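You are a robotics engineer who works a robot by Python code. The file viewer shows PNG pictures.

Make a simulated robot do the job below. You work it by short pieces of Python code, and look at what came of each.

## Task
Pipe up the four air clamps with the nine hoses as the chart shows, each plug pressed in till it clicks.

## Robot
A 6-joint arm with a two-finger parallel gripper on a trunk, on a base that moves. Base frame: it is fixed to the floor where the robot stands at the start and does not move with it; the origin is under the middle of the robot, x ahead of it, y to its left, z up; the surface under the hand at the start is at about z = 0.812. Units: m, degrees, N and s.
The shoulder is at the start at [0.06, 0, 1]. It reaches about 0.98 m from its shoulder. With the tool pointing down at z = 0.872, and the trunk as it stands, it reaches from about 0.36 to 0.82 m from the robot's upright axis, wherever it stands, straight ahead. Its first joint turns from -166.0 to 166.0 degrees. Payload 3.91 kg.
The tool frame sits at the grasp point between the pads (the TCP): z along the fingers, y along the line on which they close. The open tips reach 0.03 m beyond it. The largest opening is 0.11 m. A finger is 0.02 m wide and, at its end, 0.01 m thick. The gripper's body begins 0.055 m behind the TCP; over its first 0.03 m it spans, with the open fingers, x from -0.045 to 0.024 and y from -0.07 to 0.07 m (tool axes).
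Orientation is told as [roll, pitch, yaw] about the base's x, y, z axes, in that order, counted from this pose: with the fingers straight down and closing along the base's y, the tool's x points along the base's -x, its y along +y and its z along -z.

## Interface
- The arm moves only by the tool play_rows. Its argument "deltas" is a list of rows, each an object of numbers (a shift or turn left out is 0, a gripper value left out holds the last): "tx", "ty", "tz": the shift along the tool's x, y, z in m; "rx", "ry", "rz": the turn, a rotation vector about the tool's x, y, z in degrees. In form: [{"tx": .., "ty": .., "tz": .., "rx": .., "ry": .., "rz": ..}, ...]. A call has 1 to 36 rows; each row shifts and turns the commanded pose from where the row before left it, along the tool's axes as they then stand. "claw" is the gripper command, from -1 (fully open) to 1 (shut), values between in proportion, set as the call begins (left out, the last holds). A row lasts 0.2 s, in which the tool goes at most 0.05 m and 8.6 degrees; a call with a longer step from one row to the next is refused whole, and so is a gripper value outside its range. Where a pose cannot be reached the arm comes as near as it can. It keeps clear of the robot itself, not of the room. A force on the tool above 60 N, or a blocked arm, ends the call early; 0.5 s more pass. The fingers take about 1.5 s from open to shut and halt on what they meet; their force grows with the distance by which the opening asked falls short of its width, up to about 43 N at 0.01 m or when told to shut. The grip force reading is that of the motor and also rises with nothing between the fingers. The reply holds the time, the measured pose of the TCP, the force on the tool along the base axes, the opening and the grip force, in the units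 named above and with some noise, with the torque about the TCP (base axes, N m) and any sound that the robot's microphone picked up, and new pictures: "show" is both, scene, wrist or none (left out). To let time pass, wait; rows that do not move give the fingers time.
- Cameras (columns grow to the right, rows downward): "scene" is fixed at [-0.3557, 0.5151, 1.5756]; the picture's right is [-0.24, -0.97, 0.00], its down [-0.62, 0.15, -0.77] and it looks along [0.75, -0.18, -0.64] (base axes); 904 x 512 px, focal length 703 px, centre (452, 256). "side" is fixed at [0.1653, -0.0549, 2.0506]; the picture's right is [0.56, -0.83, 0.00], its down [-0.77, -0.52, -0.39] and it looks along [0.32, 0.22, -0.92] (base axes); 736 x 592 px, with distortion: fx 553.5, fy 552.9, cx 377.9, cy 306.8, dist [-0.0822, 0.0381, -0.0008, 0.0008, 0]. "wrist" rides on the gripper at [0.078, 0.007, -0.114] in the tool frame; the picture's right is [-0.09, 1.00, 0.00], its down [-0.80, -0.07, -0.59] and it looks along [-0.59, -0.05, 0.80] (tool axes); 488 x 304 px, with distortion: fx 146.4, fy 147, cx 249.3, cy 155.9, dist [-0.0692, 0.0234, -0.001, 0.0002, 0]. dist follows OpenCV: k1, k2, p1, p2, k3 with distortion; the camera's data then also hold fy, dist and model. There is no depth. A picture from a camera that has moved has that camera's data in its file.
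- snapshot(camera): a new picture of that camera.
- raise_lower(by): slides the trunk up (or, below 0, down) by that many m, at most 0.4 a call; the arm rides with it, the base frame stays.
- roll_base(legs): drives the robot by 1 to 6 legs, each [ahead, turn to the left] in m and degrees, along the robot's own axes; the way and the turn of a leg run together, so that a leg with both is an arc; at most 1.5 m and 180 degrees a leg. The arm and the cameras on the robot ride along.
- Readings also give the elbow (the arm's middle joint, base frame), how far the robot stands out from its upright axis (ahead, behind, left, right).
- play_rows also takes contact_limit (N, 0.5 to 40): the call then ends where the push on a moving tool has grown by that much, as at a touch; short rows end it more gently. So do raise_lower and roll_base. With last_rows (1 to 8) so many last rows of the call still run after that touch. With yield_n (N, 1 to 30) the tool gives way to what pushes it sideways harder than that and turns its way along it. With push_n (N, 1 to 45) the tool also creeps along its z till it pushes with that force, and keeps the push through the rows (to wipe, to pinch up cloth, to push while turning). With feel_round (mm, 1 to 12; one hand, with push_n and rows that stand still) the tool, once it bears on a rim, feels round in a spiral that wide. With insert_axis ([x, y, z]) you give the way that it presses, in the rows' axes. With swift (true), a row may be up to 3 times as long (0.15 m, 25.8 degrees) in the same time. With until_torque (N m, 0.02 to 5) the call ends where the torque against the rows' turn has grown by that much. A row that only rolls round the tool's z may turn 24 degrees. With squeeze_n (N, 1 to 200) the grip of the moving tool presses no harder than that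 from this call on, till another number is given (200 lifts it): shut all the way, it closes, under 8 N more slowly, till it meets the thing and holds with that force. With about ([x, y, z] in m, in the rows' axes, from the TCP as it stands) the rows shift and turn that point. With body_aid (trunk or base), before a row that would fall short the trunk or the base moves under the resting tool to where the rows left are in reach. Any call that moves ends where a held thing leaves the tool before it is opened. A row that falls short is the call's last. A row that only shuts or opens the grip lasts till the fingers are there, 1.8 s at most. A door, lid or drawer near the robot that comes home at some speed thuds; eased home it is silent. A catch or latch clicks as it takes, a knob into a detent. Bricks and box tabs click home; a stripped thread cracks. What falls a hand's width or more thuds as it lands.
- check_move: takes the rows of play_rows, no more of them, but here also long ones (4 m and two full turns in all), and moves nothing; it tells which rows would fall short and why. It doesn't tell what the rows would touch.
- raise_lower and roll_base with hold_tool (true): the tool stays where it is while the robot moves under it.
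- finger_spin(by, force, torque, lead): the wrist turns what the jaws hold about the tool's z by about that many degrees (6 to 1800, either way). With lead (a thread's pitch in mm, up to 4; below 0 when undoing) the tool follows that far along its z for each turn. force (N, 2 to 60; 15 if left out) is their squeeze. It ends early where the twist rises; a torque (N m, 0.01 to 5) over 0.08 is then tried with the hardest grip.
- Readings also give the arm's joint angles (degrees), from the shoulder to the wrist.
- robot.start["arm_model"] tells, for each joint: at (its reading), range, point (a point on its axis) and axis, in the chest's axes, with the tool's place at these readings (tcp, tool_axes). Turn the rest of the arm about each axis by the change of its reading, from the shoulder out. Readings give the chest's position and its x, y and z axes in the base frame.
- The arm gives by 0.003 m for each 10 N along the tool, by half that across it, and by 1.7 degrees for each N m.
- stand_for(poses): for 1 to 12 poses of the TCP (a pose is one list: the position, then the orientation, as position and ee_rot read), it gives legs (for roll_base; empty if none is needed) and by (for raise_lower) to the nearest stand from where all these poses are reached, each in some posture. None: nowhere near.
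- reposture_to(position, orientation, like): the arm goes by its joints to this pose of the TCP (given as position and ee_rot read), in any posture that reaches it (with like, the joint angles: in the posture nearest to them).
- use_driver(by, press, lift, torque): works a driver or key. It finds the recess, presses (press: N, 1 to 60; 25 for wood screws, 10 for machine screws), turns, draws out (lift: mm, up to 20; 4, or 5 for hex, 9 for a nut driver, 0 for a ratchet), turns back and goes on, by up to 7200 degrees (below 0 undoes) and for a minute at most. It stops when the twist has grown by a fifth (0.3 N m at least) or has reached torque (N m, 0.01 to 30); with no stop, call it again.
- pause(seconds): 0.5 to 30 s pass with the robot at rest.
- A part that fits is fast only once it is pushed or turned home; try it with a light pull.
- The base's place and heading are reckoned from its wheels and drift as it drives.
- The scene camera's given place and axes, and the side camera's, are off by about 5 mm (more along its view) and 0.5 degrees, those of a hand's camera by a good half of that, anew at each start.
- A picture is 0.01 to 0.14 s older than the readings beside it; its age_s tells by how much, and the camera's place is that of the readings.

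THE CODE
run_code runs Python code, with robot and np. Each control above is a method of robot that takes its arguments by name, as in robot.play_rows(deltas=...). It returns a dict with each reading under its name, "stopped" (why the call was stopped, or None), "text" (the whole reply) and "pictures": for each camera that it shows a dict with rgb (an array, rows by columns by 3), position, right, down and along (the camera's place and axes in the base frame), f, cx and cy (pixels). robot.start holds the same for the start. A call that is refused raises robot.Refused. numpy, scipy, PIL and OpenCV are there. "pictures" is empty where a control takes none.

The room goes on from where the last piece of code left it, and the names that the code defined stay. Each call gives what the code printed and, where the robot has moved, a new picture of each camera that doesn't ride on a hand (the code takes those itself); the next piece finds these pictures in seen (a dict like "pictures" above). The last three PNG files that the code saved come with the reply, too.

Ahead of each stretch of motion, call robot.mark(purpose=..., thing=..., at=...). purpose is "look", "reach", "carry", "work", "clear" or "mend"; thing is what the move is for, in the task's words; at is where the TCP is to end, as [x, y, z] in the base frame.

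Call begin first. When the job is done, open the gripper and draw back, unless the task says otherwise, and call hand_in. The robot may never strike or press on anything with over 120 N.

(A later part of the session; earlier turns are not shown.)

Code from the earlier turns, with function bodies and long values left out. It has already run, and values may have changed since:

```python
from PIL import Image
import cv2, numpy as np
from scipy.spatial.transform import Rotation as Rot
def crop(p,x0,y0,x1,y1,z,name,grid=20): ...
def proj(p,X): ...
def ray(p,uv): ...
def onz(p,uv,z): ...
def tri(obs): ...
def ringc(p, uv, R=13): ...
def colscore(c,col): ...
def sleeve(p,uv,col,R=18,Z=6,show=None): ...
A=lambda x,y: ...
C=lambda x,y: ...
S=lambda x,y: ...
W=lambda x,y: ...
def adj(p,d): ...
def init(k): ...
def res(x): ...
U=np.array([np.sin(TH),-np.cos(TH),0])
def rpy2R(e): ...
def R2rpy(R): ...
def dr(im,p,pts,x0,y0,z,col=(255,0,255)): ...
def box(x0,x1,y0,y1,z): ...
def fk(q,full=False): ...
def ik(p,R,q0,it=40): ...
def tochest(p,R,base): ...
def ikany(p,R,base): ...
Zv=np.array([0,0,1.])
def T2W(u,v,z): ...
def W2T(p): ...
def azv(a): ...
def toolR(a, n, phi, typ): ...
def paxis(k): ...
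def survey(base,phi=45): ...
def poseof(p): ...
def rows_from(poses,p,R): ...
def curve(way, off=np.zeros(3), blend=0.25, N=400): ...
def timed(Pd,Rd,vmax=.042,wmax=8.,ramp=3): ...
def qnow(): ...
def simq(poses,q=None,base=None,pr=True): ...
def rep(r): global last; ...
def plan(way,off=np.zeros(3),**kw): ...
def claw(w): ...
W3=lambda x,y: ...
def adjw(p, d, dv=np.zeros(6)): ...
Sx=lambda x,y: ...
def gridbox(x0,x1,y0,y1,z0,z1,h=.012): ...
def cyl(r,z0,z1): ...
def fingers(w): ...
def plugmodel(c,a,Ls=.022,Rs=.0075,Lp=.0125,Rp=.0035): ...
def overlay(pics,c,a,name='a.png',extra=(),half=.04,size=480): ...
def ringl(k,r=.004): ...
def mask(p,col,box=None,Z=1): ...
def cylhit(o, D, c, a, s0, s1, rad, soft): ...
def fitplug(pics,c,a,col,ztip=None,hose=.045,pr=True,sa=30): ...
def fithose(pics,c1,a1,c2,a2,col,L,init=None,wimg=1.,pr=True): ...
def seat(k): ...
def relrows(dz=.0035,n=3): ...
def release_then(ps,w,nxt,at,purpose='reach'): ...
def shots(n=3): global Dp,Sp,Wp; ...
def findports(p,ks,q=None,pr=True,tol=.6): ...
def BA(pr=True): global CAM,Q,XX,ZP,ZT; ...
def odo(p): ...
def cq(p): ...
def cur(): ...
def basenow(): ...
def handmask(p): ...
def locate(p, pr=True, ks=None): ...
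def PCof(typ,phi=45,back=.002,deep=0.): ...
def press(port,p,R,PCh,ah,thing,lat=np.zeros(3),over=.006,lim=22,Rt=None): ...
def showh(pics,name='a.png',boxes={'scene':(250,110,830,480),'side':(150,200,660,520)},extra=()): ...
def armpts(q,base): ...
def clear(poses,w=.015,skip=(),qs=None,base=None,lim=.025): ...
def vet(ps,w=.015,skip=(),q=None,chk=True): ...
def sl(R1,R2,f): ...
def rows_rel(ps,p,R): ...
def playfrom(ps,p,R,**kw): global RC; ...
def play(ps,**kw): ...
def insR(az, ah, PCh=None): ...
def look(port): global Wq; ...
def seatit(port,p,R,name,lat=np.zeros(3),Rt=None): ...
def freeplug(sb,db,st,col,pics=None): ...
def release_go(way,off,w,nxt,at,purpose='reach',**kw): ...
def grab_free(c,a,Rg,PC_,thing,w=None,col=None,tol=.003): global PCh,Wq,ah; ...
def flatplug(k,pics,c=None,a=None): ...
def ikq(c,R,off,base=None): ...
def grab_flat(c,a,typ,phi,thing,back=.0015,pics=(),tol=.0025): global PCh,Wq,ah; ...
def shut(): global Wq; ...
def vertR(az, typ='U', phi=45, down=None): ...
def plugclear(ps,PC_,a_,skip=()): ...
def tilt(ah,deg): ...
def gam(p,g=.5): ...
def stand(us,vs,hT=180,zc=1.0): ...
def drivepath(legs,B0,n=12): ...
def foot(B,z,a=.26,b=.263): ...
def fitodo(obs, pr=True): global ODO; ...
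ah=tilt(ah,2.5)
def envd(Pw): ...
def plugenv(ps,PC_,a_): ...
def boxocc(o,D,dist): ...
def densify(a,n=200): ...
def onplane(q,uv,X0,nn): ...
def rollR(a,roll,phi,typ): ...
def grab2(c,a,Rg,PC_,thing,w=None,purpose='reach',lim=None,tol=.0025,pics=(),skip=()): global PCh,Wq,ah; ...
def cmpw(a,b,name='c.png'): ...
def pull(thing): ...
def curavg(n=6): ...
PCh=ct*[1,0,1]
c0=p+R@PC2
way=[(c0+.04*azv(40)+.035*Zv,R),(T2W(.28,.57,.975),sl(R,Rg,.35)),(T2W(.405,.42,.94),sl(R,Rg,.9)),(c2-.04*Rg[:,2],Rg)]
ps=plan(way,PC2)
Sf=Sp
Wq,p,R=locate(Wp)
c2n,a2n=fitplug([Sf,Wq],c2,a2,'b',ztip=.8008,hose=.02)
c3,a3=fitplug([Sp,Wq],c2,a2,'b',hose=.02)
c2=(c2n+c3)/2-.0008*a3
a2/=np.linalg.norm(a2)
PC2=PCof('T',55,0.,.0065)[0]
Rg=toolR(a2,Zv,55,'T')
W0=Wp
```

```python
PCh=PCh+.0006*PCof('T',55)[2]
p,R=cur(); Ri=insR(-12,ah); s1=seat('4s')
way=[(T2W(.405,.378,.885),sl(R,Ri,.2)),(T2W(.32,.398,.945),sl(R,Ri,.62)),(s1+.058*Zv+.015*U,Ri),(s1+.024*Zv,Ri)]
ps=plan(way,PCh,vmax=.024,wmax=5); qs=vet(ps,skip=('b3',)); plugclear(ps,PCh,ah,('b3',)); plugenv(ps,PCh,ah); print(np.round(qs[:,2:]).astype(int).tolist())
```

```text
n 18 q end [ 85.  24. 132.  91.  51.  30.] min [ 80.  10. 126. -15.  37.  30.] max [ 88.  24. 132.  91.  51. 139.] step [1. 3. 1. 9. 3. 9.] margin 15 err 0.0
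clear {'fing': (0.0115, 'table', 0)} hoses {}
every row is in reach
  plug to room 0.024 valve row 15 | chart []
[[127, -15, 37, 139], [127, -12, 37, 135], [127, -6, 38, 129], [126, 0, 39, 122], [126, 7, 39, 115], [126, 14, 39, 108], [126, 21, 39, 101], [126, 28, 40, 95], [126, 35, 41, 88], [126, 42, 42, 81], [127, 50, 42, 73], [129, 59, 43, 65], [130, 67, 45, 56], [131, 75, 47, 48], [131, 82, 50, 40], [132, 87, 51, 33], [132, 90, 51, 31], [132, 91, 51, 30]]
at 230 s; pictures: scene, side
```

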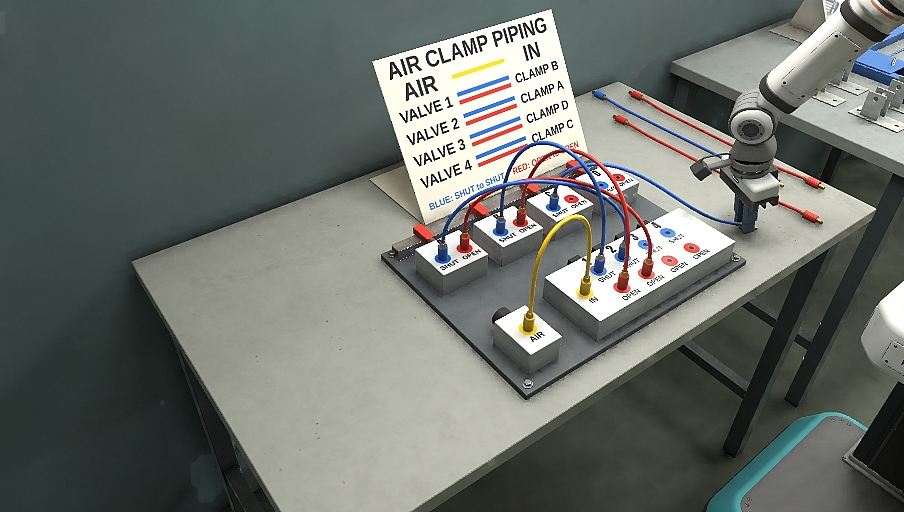

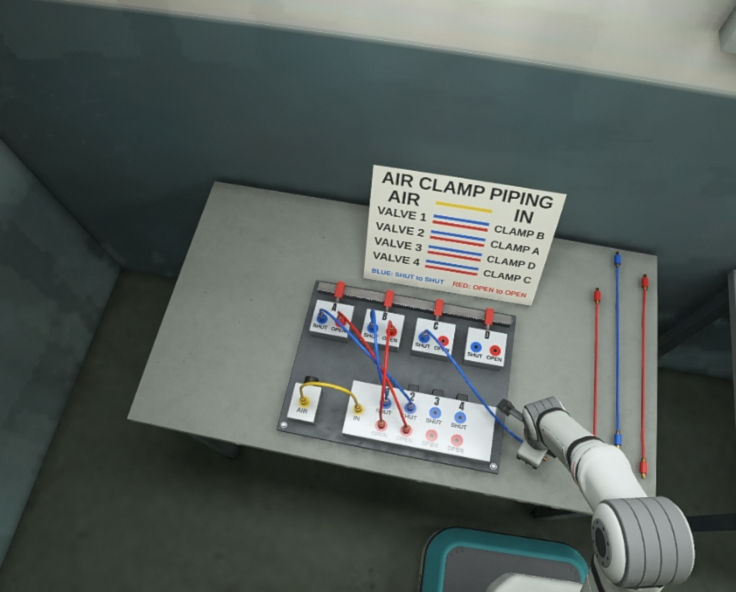

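```python
robot.mark(purpose='carry',thing='blue hose from clamp C to valve 4 SHUT',at=[float(x) for x in ps[-1][0]])
play(ps); p,R=look('4s'); cmpw(W0,Wp)
```

```text
stop: None | t 233.6 | tcp(T) [0.2583 0.3973 0.9093] rpy [  0.4  54.5 -79. ] | F [-0.5, -0.1, 0.0] | w 0.0142 42.7 | q [ 85.2  23.6 132.2  90.7  50.2  29.9] zc 1.0007
   ["joints allow a turn about the tool's z of: [140.0, -200.0]"]
rings ['Co', 'Ds', 'Do', '3o'] d(T) mm [-0.3  1.7  0. ] deg [ 0.    0.01 -0.06] res 0.08
plug-seat [-0.0009 -0.0002  0.0226] axis [ 0.0078  0.0019 -1.    ]
at 234 s; pictures: scene, side, a.png, b.png, c.png
```

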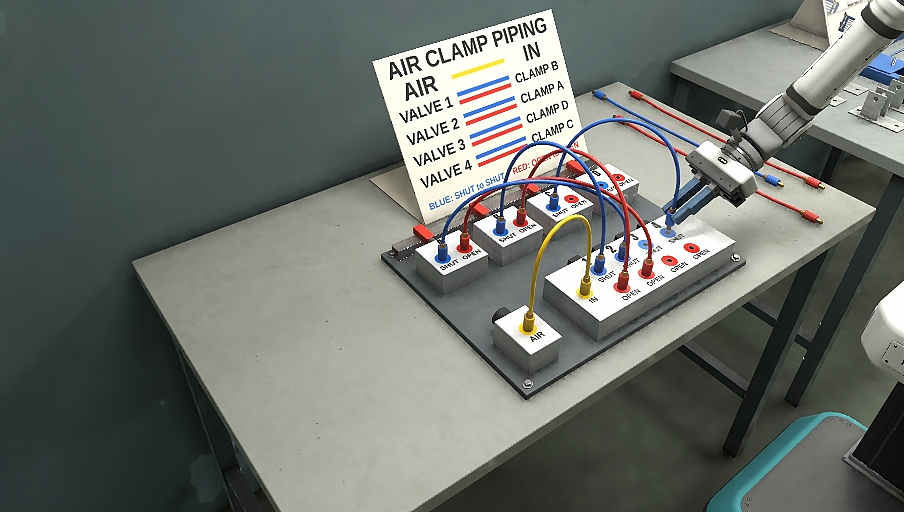

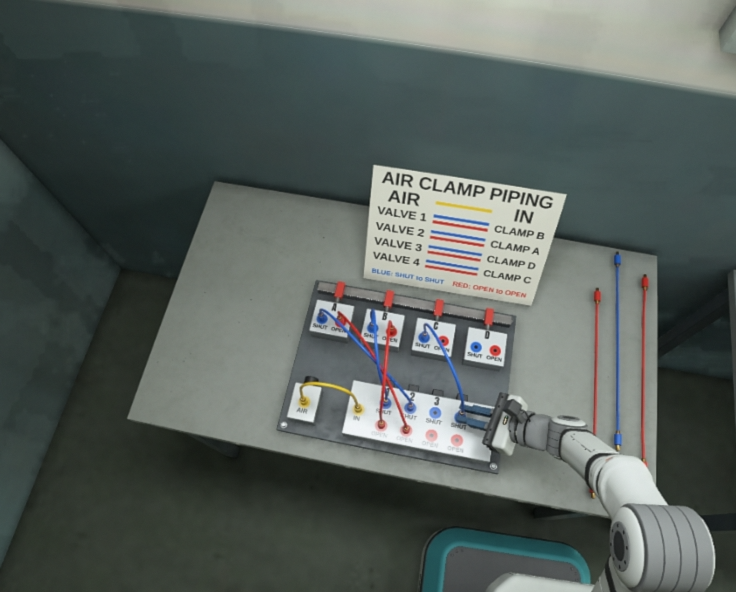

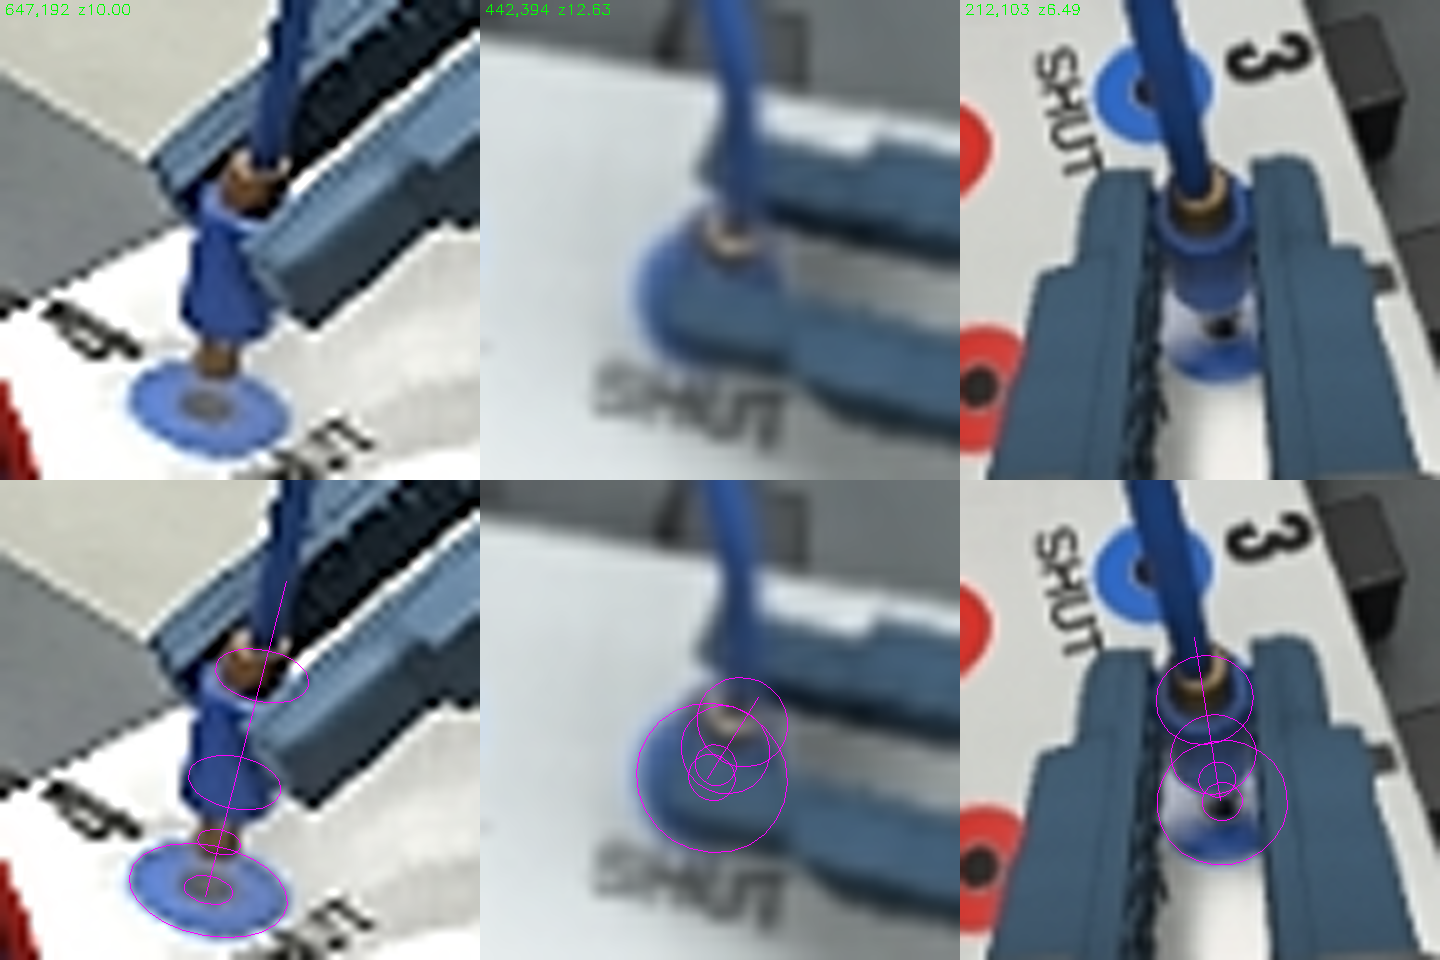

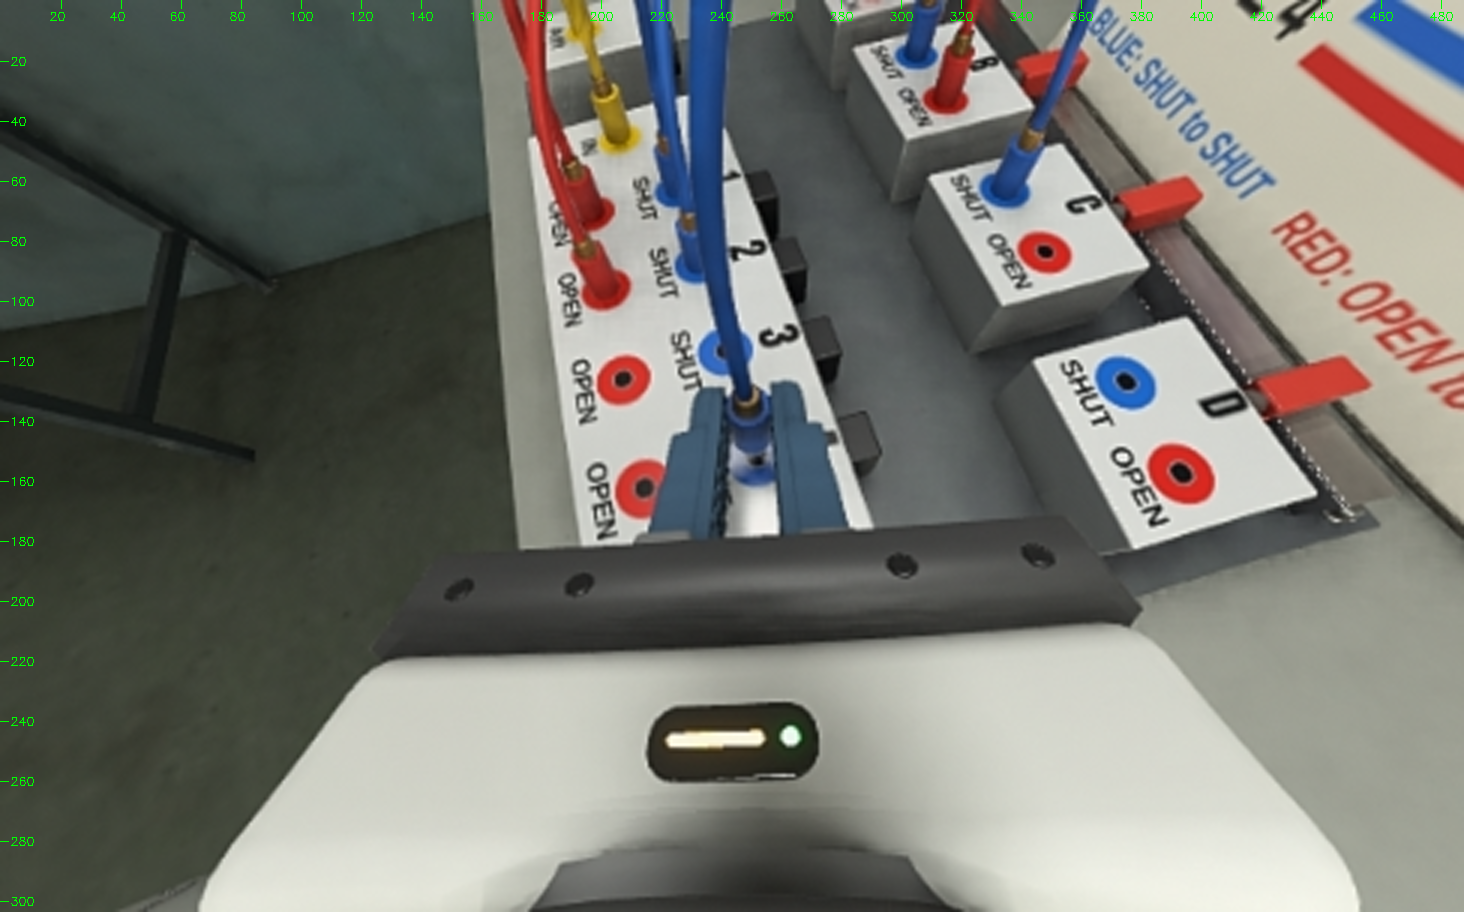

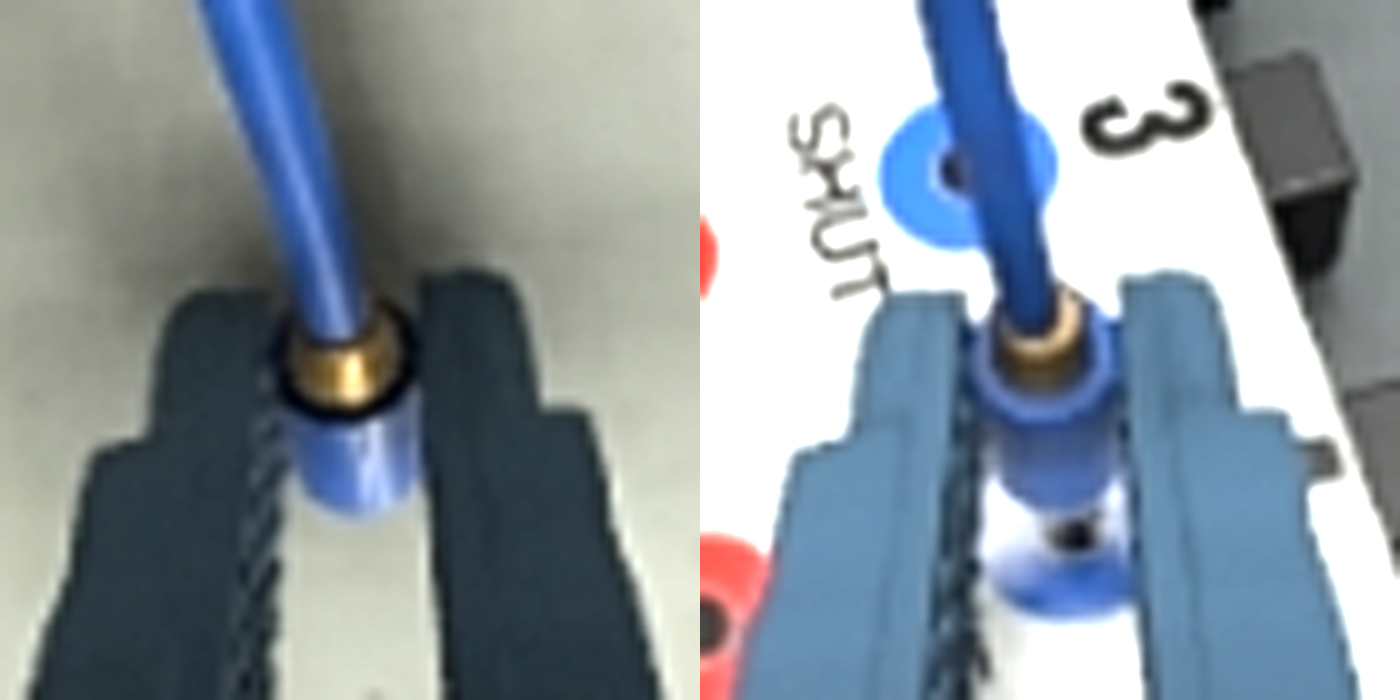

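```python
tip=PCh+.0235*ah; ah=tilt(ah,3.5); PCh=tip-.0235*ah
seatit('4s',p,R,'blue plug into valve 4 SHUT',Rt=insR(-12,ah))
```

```text
stop: stopped in row 7: the force on the tool changed by as much as was asked; the commanded pose now lies on the row's line, as far along as the tool got | t 235.8 | tcp(T) [0.2637 0.3978 0.888 ] rpy [ -0.2  59.3 -78.8] | F [-0.2, -1.9, 4.5] | w 0.0142 42.9 | q [ 87.3  29.  132.5  94.8  55.8  21.7] zc 1.0004
   ["joints allow a turn about the tool's z of: [150.0, -190.0]", 'heard: snap', "stopped in row 7: the force on the tool changed by as much as was asked; the commanded pose now lies on the row's line, as far along as the tool got"]
still to go mm 2.9 torque [-0.01, 0.01, 0.0]
stop: None | t 236.7 | tcp(T) [0.2631 0.3989 0.8909] rpy [ -0.7  58.2 -79.7] | F [0.1, -2.9, -9.9] | w 0.0142 42.5 | q [ 86.9  27.9 132.6  94.4  54.5  23.3] zc 1.0005
   ['mean force: [-0.2, -1.23, -10.37]', "joints allow a turn about the tool's z of: [150.0, -190.0]"]
rings ['Co', 'Ds', 'Do', '3o'] d(T) mm [-1.1  0.4 -0.5] deg [-0.01  0.06 -0.06] res 0.11
SNAP [0.0004 0.0004 0.0049]
at 237 s; pictures: scene, side, a.png
```

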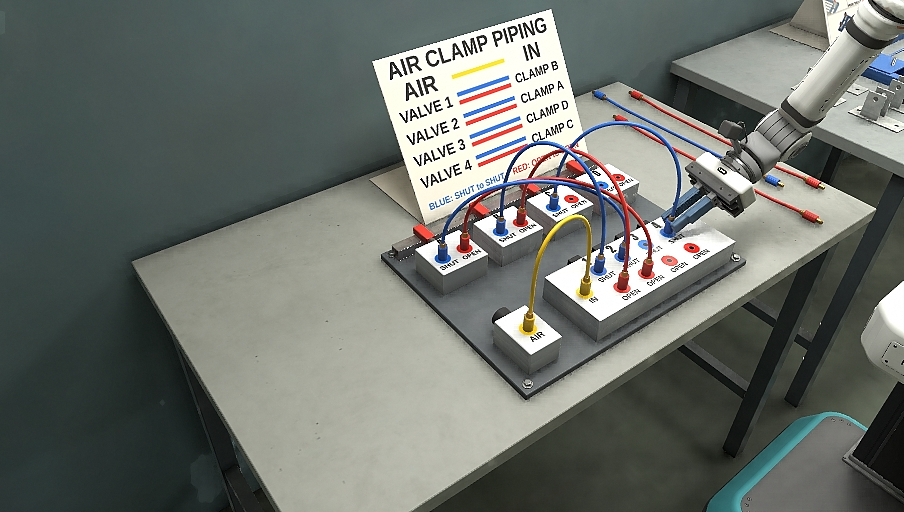

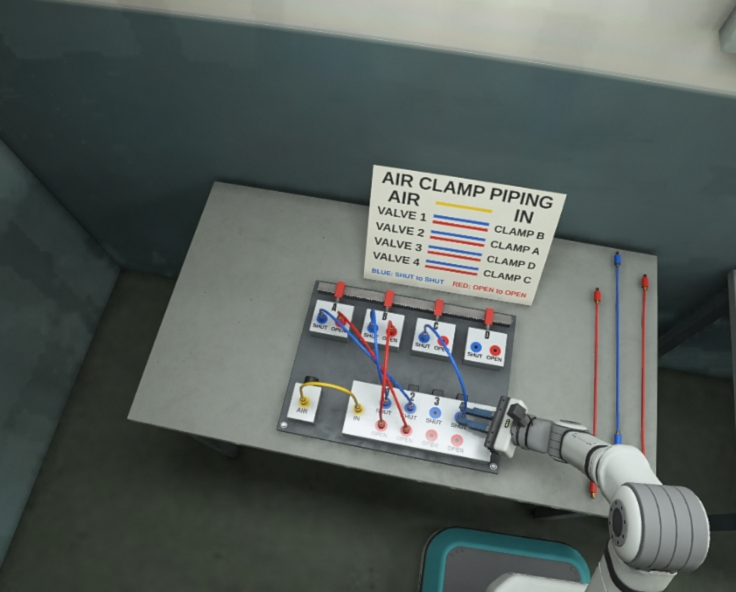

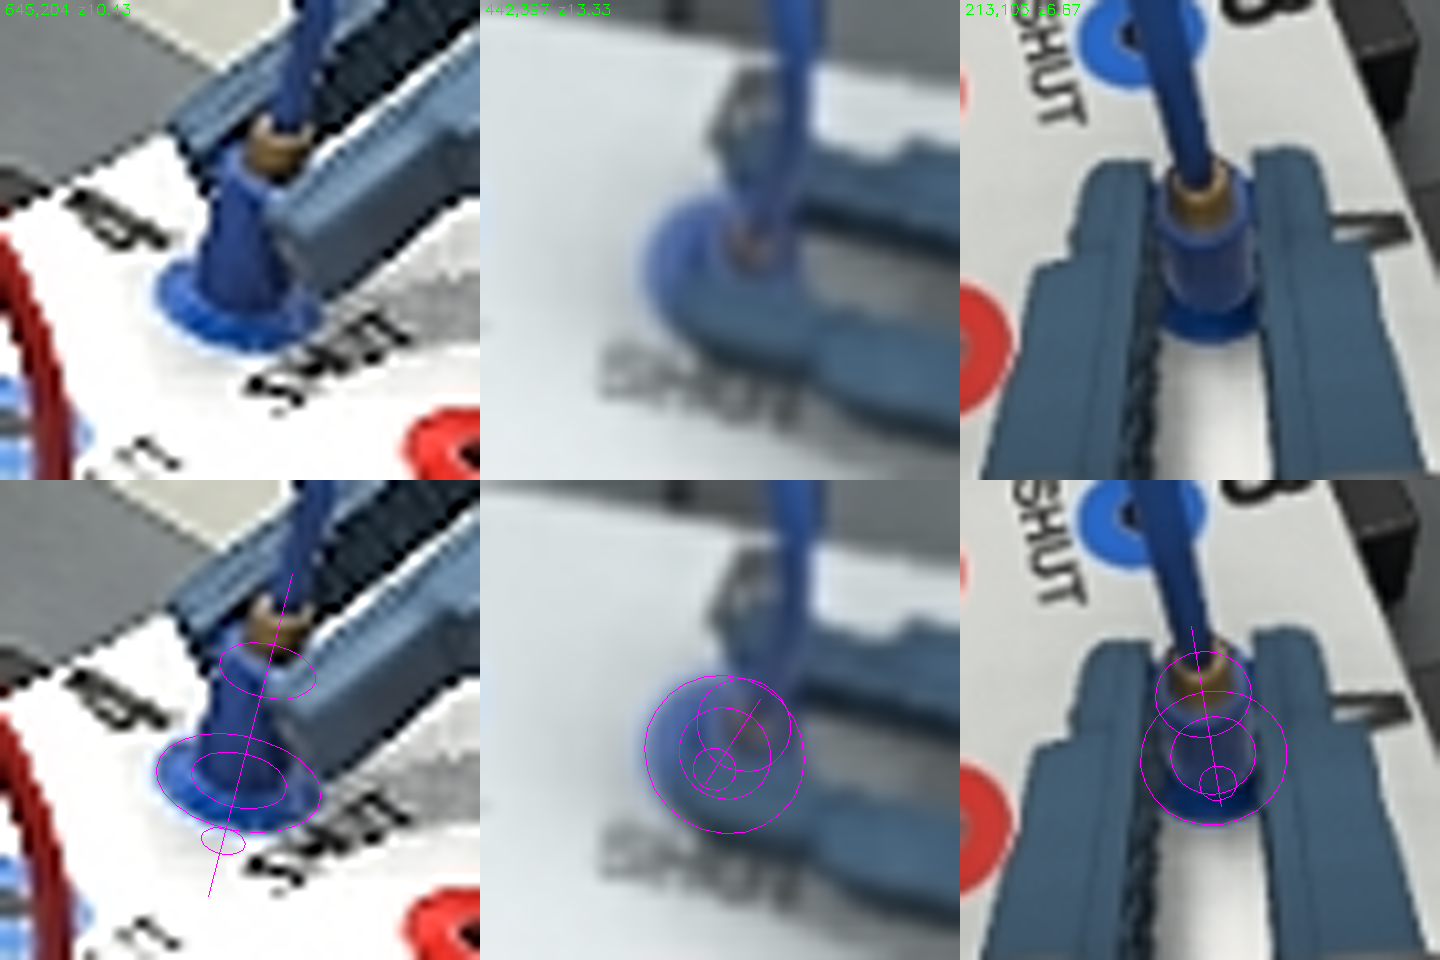

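```python
Wq,p,R=locate(Wp); print(W2T(p+R@PCh-seat('4s')))
robot.mark(purpose='work',thing='press the blue plug home in valve 4 SHUT',at=[float(x) for x in p-.005*Zv])
p,R=cur(); r=playfrom([(p-Zv*h,R) for h in(.003,.006,.009,.012,.014,.014,.014)],p,R)
shots(); Wq,p,R=locate(Wp); overlay([Sp,Dp,Wq],seat('4s'),-Zv,extra=[ringl('4s',.013)]); print(W2T(p+R@PCh-seat('4s')),r['torque'])
```

```text
rings ['Co', 'Ds', 'Do', '3o'] d(T) mm [-1.1  0.4 -0.5] deg [-0.01  0.06 -0.06] res 0.11
[0.0004 0.0004 0.0049]
stop: None | t 238.2 | tcp(T) [0.2642 0.3976 0.888 ] rpy [  0.   59.9 -79. ] | F [-1.8, -2.9, 23.2] | w 0.0142 43.2 | q [ 87.4  29.4 132.6  95.6  56.3  20.9] zc 1.0002
   ['mean force: [-1.06, -3.31, 23.44]', "joints allow a turn about the tool's z of: [150.0, -190.0]"]
rings ['Co', 'Ds', 'Do', '3o'] d(T) mm [-1.4  1.2 -0.6] deg [-0.01  0.04 -0.05] res 0.08
[0.0008 0.0001 0.0025] [0.2, 0.08, 0.06]
at 238 s; pictures: scene, side, a.png
```

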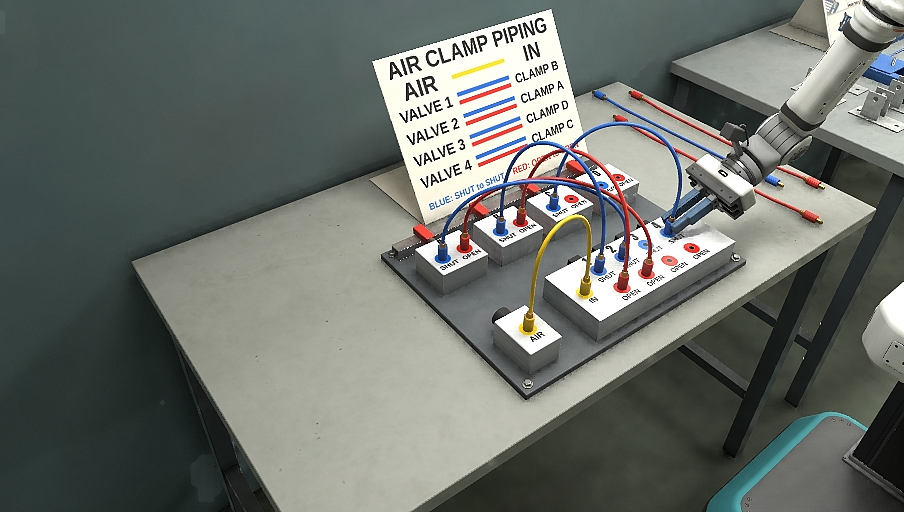

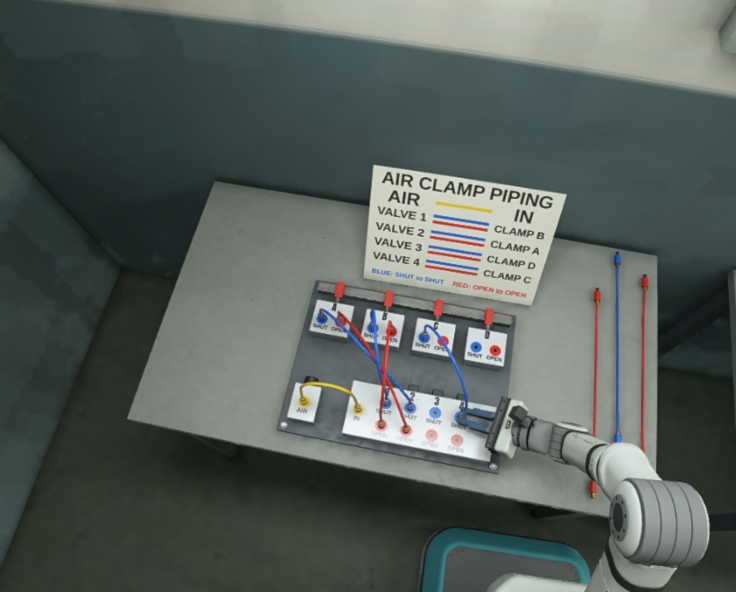

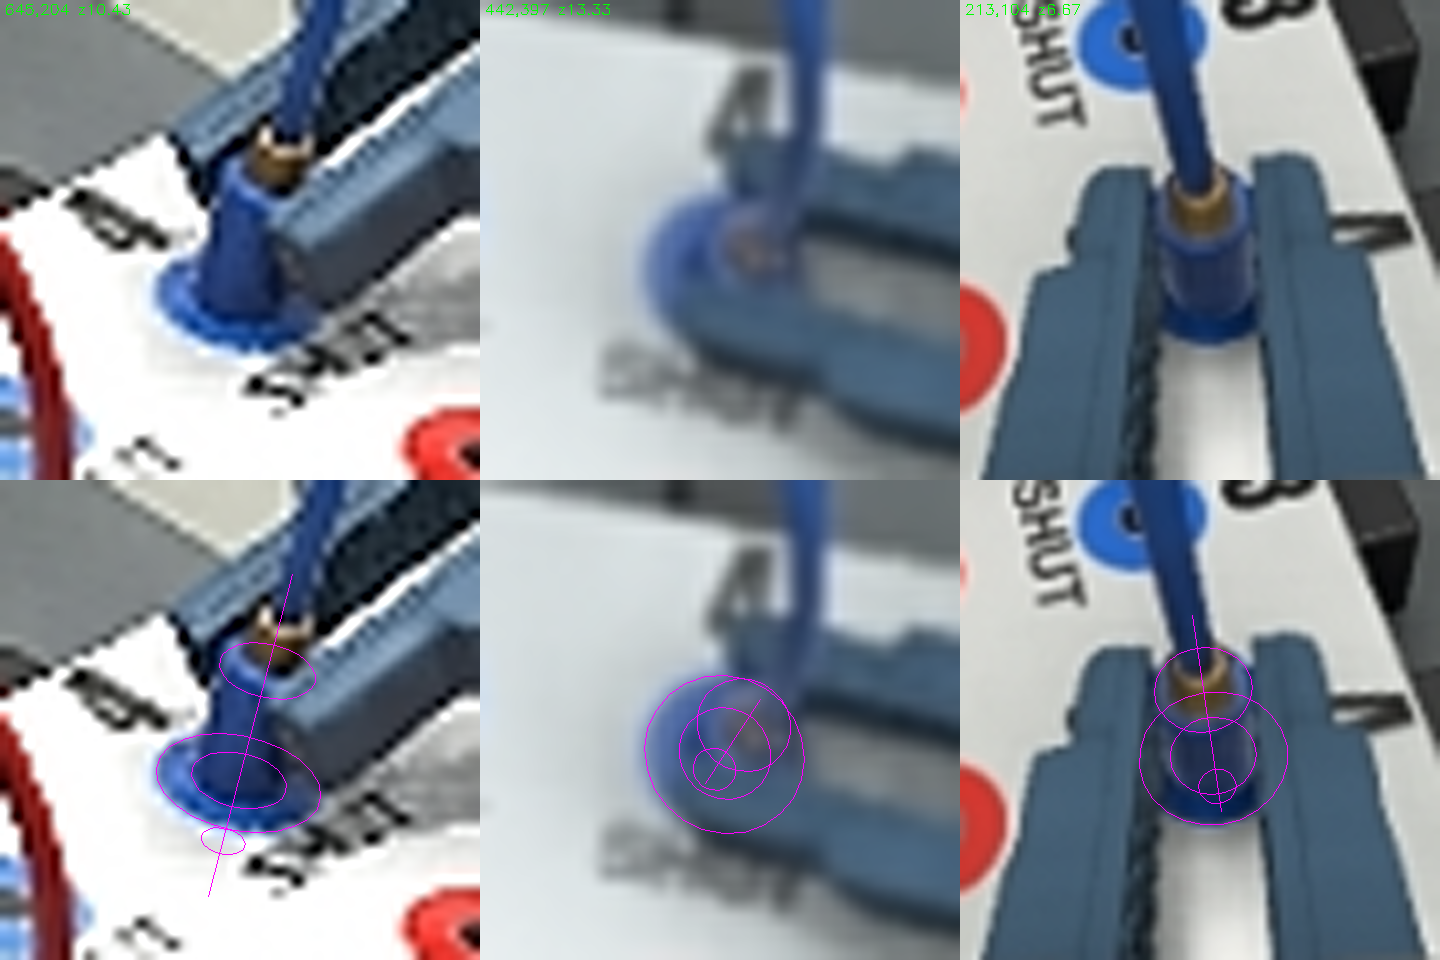

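```python
shots(6); Wq,p,R=locate(Wp); q=cq(Sp)
def seatcrops(keys,P_,name='a.png',z=16,hw=14,extra=None):
    q=cq(P_); ims=[]
    for k in keys:
        uv=proj(q,seat(k))[0]; x0,y0=int(uv[0])-hw,int(uv[1])-hw-4; im=cv2.resize(P_['rgb'][y0:y0+2*hw+6,x0:x0+2*hw],None,fx=z,fy=z,interpolation=cv2.INTER_CUBIC); im2=im.copy()
        t=np.linspace(0,2*np.pi,40); C=np.c_[np.cos(t),np.sin(t),0*t]
        for h,r_ in((-.011,.0075),(.011,.0075),(.019,.004)): dr(im2,q,seat(k)+h*Zv+r_*C,x0,y0,z,(0,255,0))
        if extra is not None and k==keys[0]:
            for e in extra: dr(im2,q,e,x0,y0,z,(255,0,255))
        ims.append(np.vstack([im,im2]))
    Image.fromarray(np.hstack(ims)).save(name)
def fbox(y): return np.array([p+R@np.array([x_,y,z_]) for x_,z_ in((-.01,0),(-.01,.03),(.01,.03),(.01,0))])
seatcrops(['4s','2s','2o','1o'],Sp,extra=[fbox(-.0071),fbox(-.0171)])
print('finger corner z',[round((p+R@np.array([-.01,y,.03]))[2]-.8568,4) for y in(-.012,.012)]); clear([(p,R)],.0142,skip=('b3',))
crop(Sp,650,140,790,260,10,'b.png')
```

```text
rings ['Co', 'Ds', 'Do', '3o'] d(T) mm [-1.4  1.2 -0.6] deg [-0.01  0.04 -0.06] res 0.08
finger corner z [np.float64(0.0069), np.float64(0.0069)]
clear {'body': (0.0276, 'valve', 0), 'fing': (0.0067, 'valve', 0)} hoses {}
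at 238 s; pictures: a.png, b.png
```

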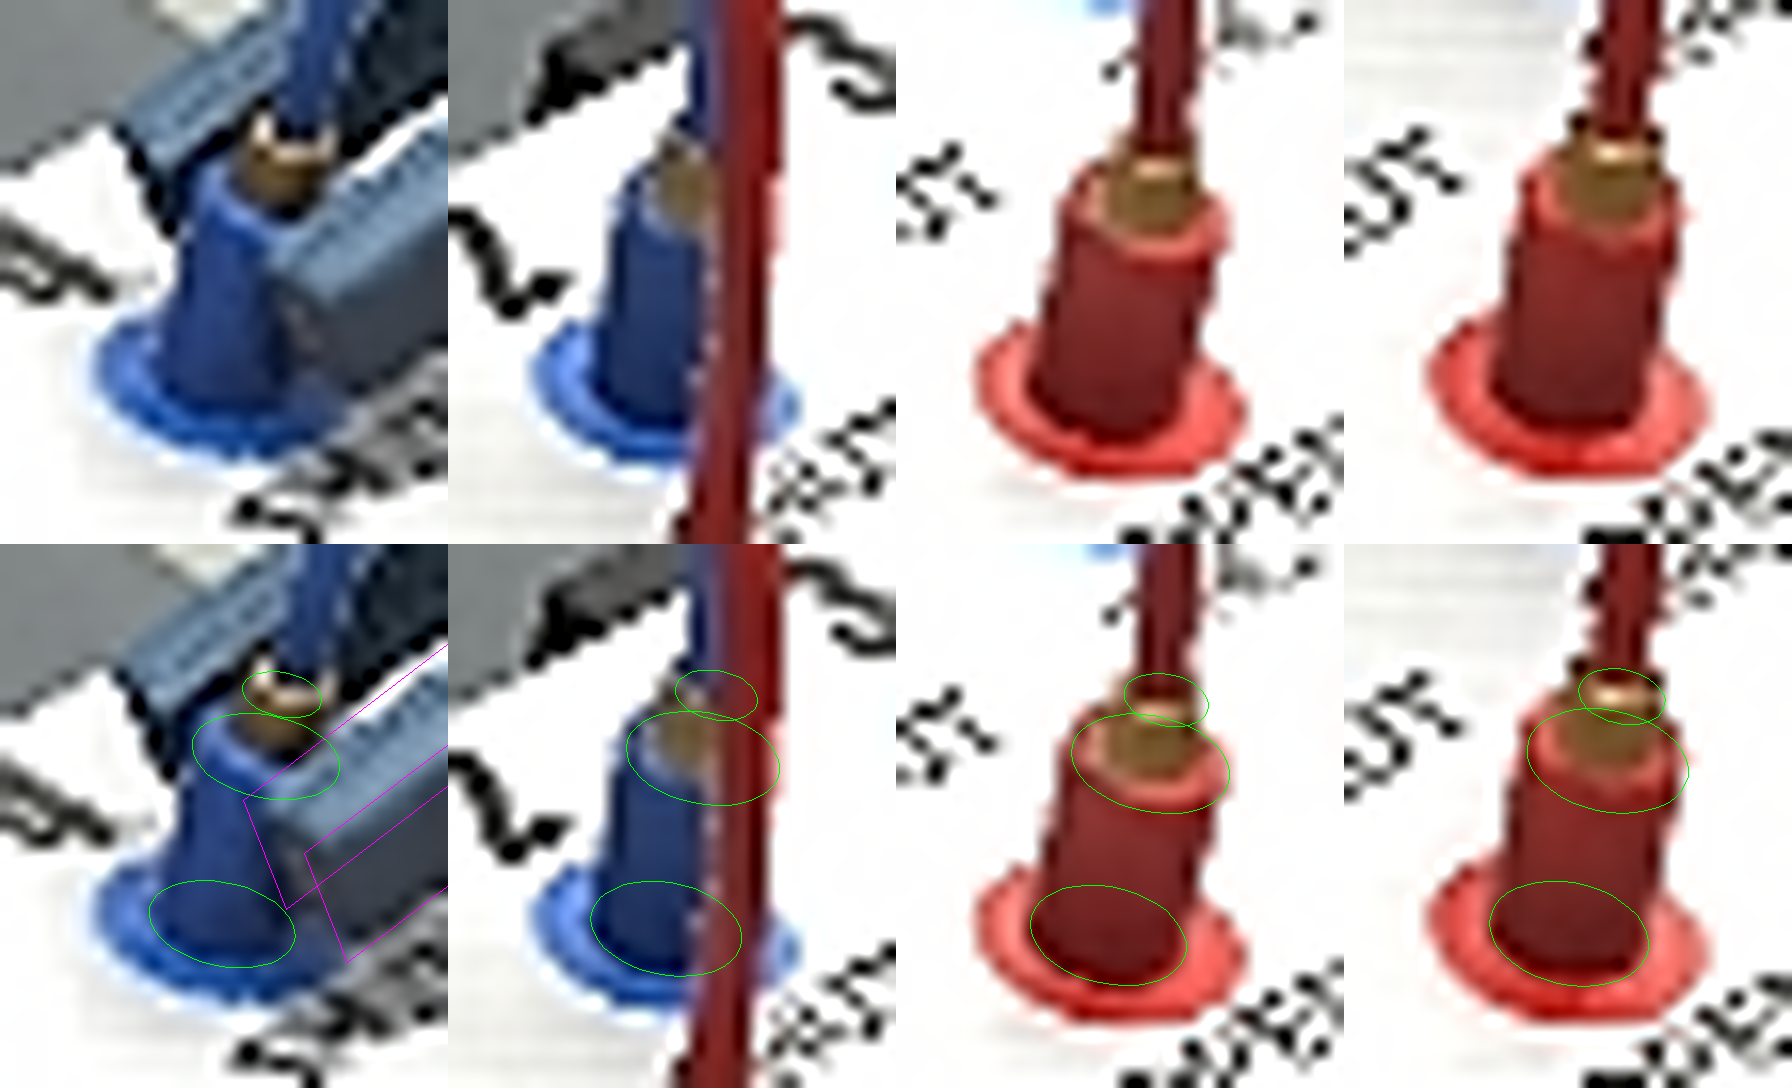

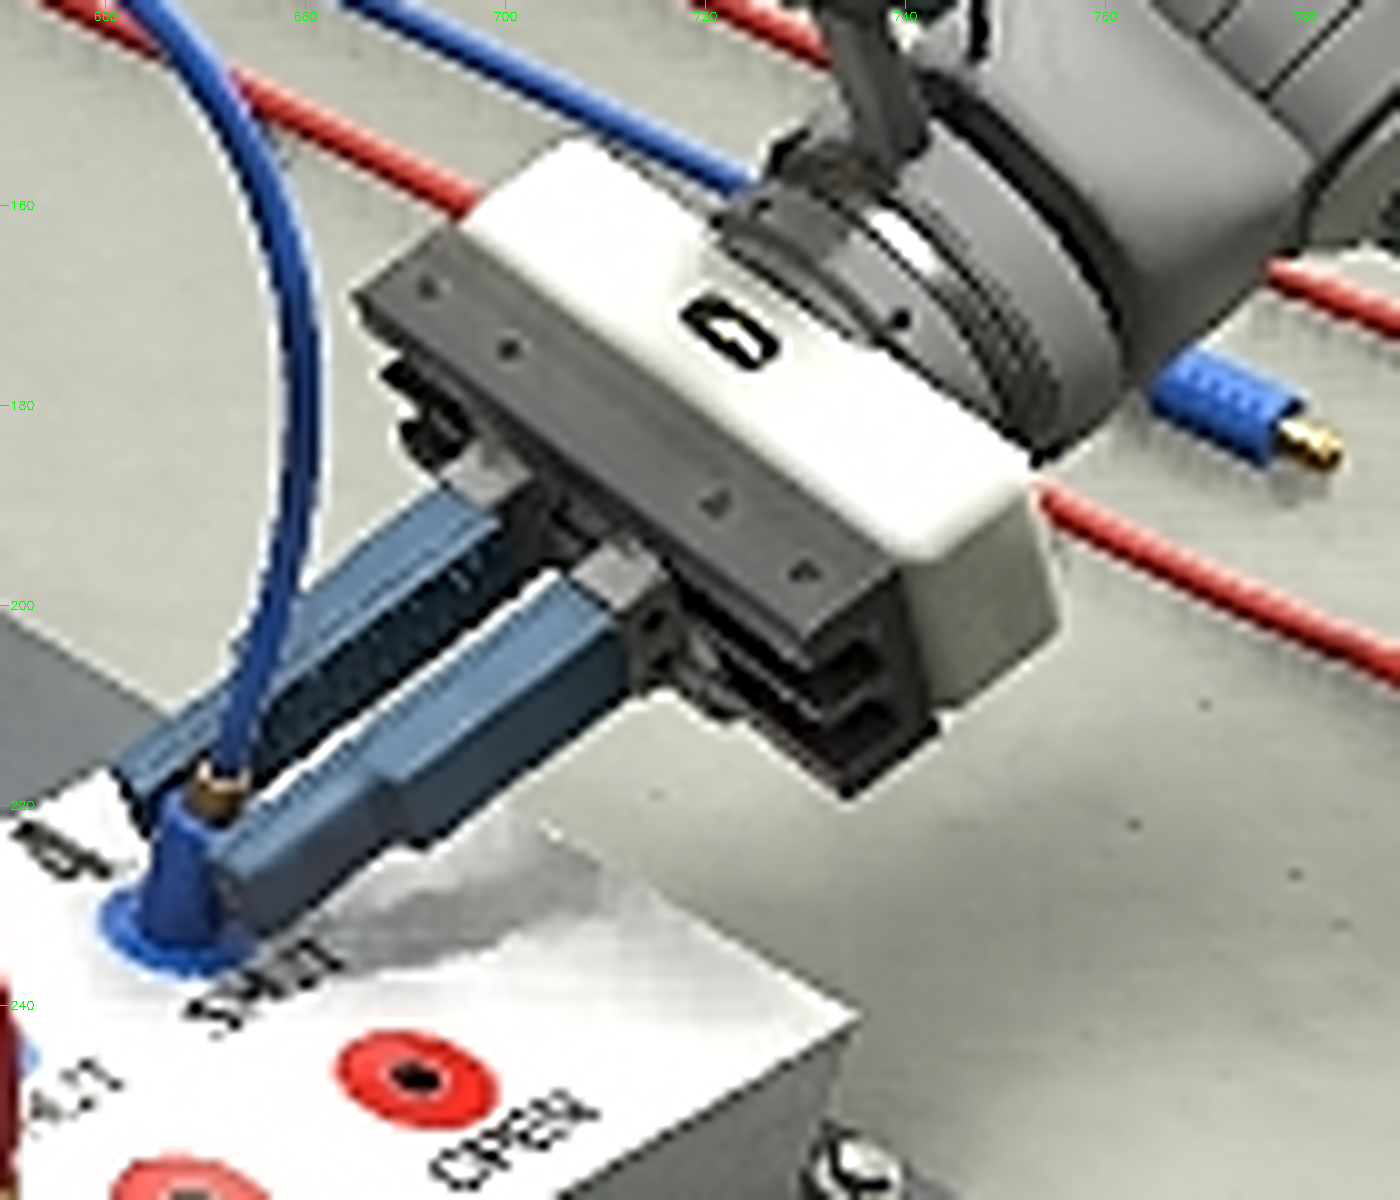

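```python
p,R=cur(); y=R[:,1]; piv=p+R@(PCh+.015*ah)
def lean(deg):
    Rn=Rot.from_rotvec(y*np.radians(deg)).as_matrix(); return piv+Rn@(p-piv),Rn@R
sg=1 if lean(2)[1][2,2]<R[2,2] else -1
ps=[lean(sg*d) for d in(1,2,3,3,3)]; print([round(float(np.degrees(np.arccos(-r_[2,2]))),1) for _,r_ in ps])
robot.mark(purpose='work',thing='straighten the blue plug and press it home in valve 4 SHUT',at=[float(x) for x in ps[-1][0]])
r=playfrom(ps,p,R)
shots(5); Wq,p,R=locate(Wp); print(W2T(p+R@PCh-seat('4s')),r['torque']); seatcrops(['4s','2s','2o','1o'],Sp)
```

```text
[58.9, 57.9, 56.9, 56.9, 56.9]
stop: None | t 239.3 | tcp(T) [0.2623 0.398  0.8885] rpy [  0.1  57.4 -78.4] | F [-3.4, -1.0, 21.8] | w 0.0142 43.2 | q [ 86.6  28.3 132.1  93.8  53.7  23.5] zc 1.0
   ['mean force: [-4.16, -1.45, 22.42]', "joints allow a turn about the tool's z of: [150.0, -190.0]"]
rings ['Co', 'Ds', 'Do', '3o'] d(T) mm [-1.   1.2 -0.5] deg [-0.01  0.08 -0.2 ] res 0.17
[-0.0001  0.0002  0.0022] [0.49, 0.17, 0.07]
at 239 s; pictures: scene, side, a.png
```

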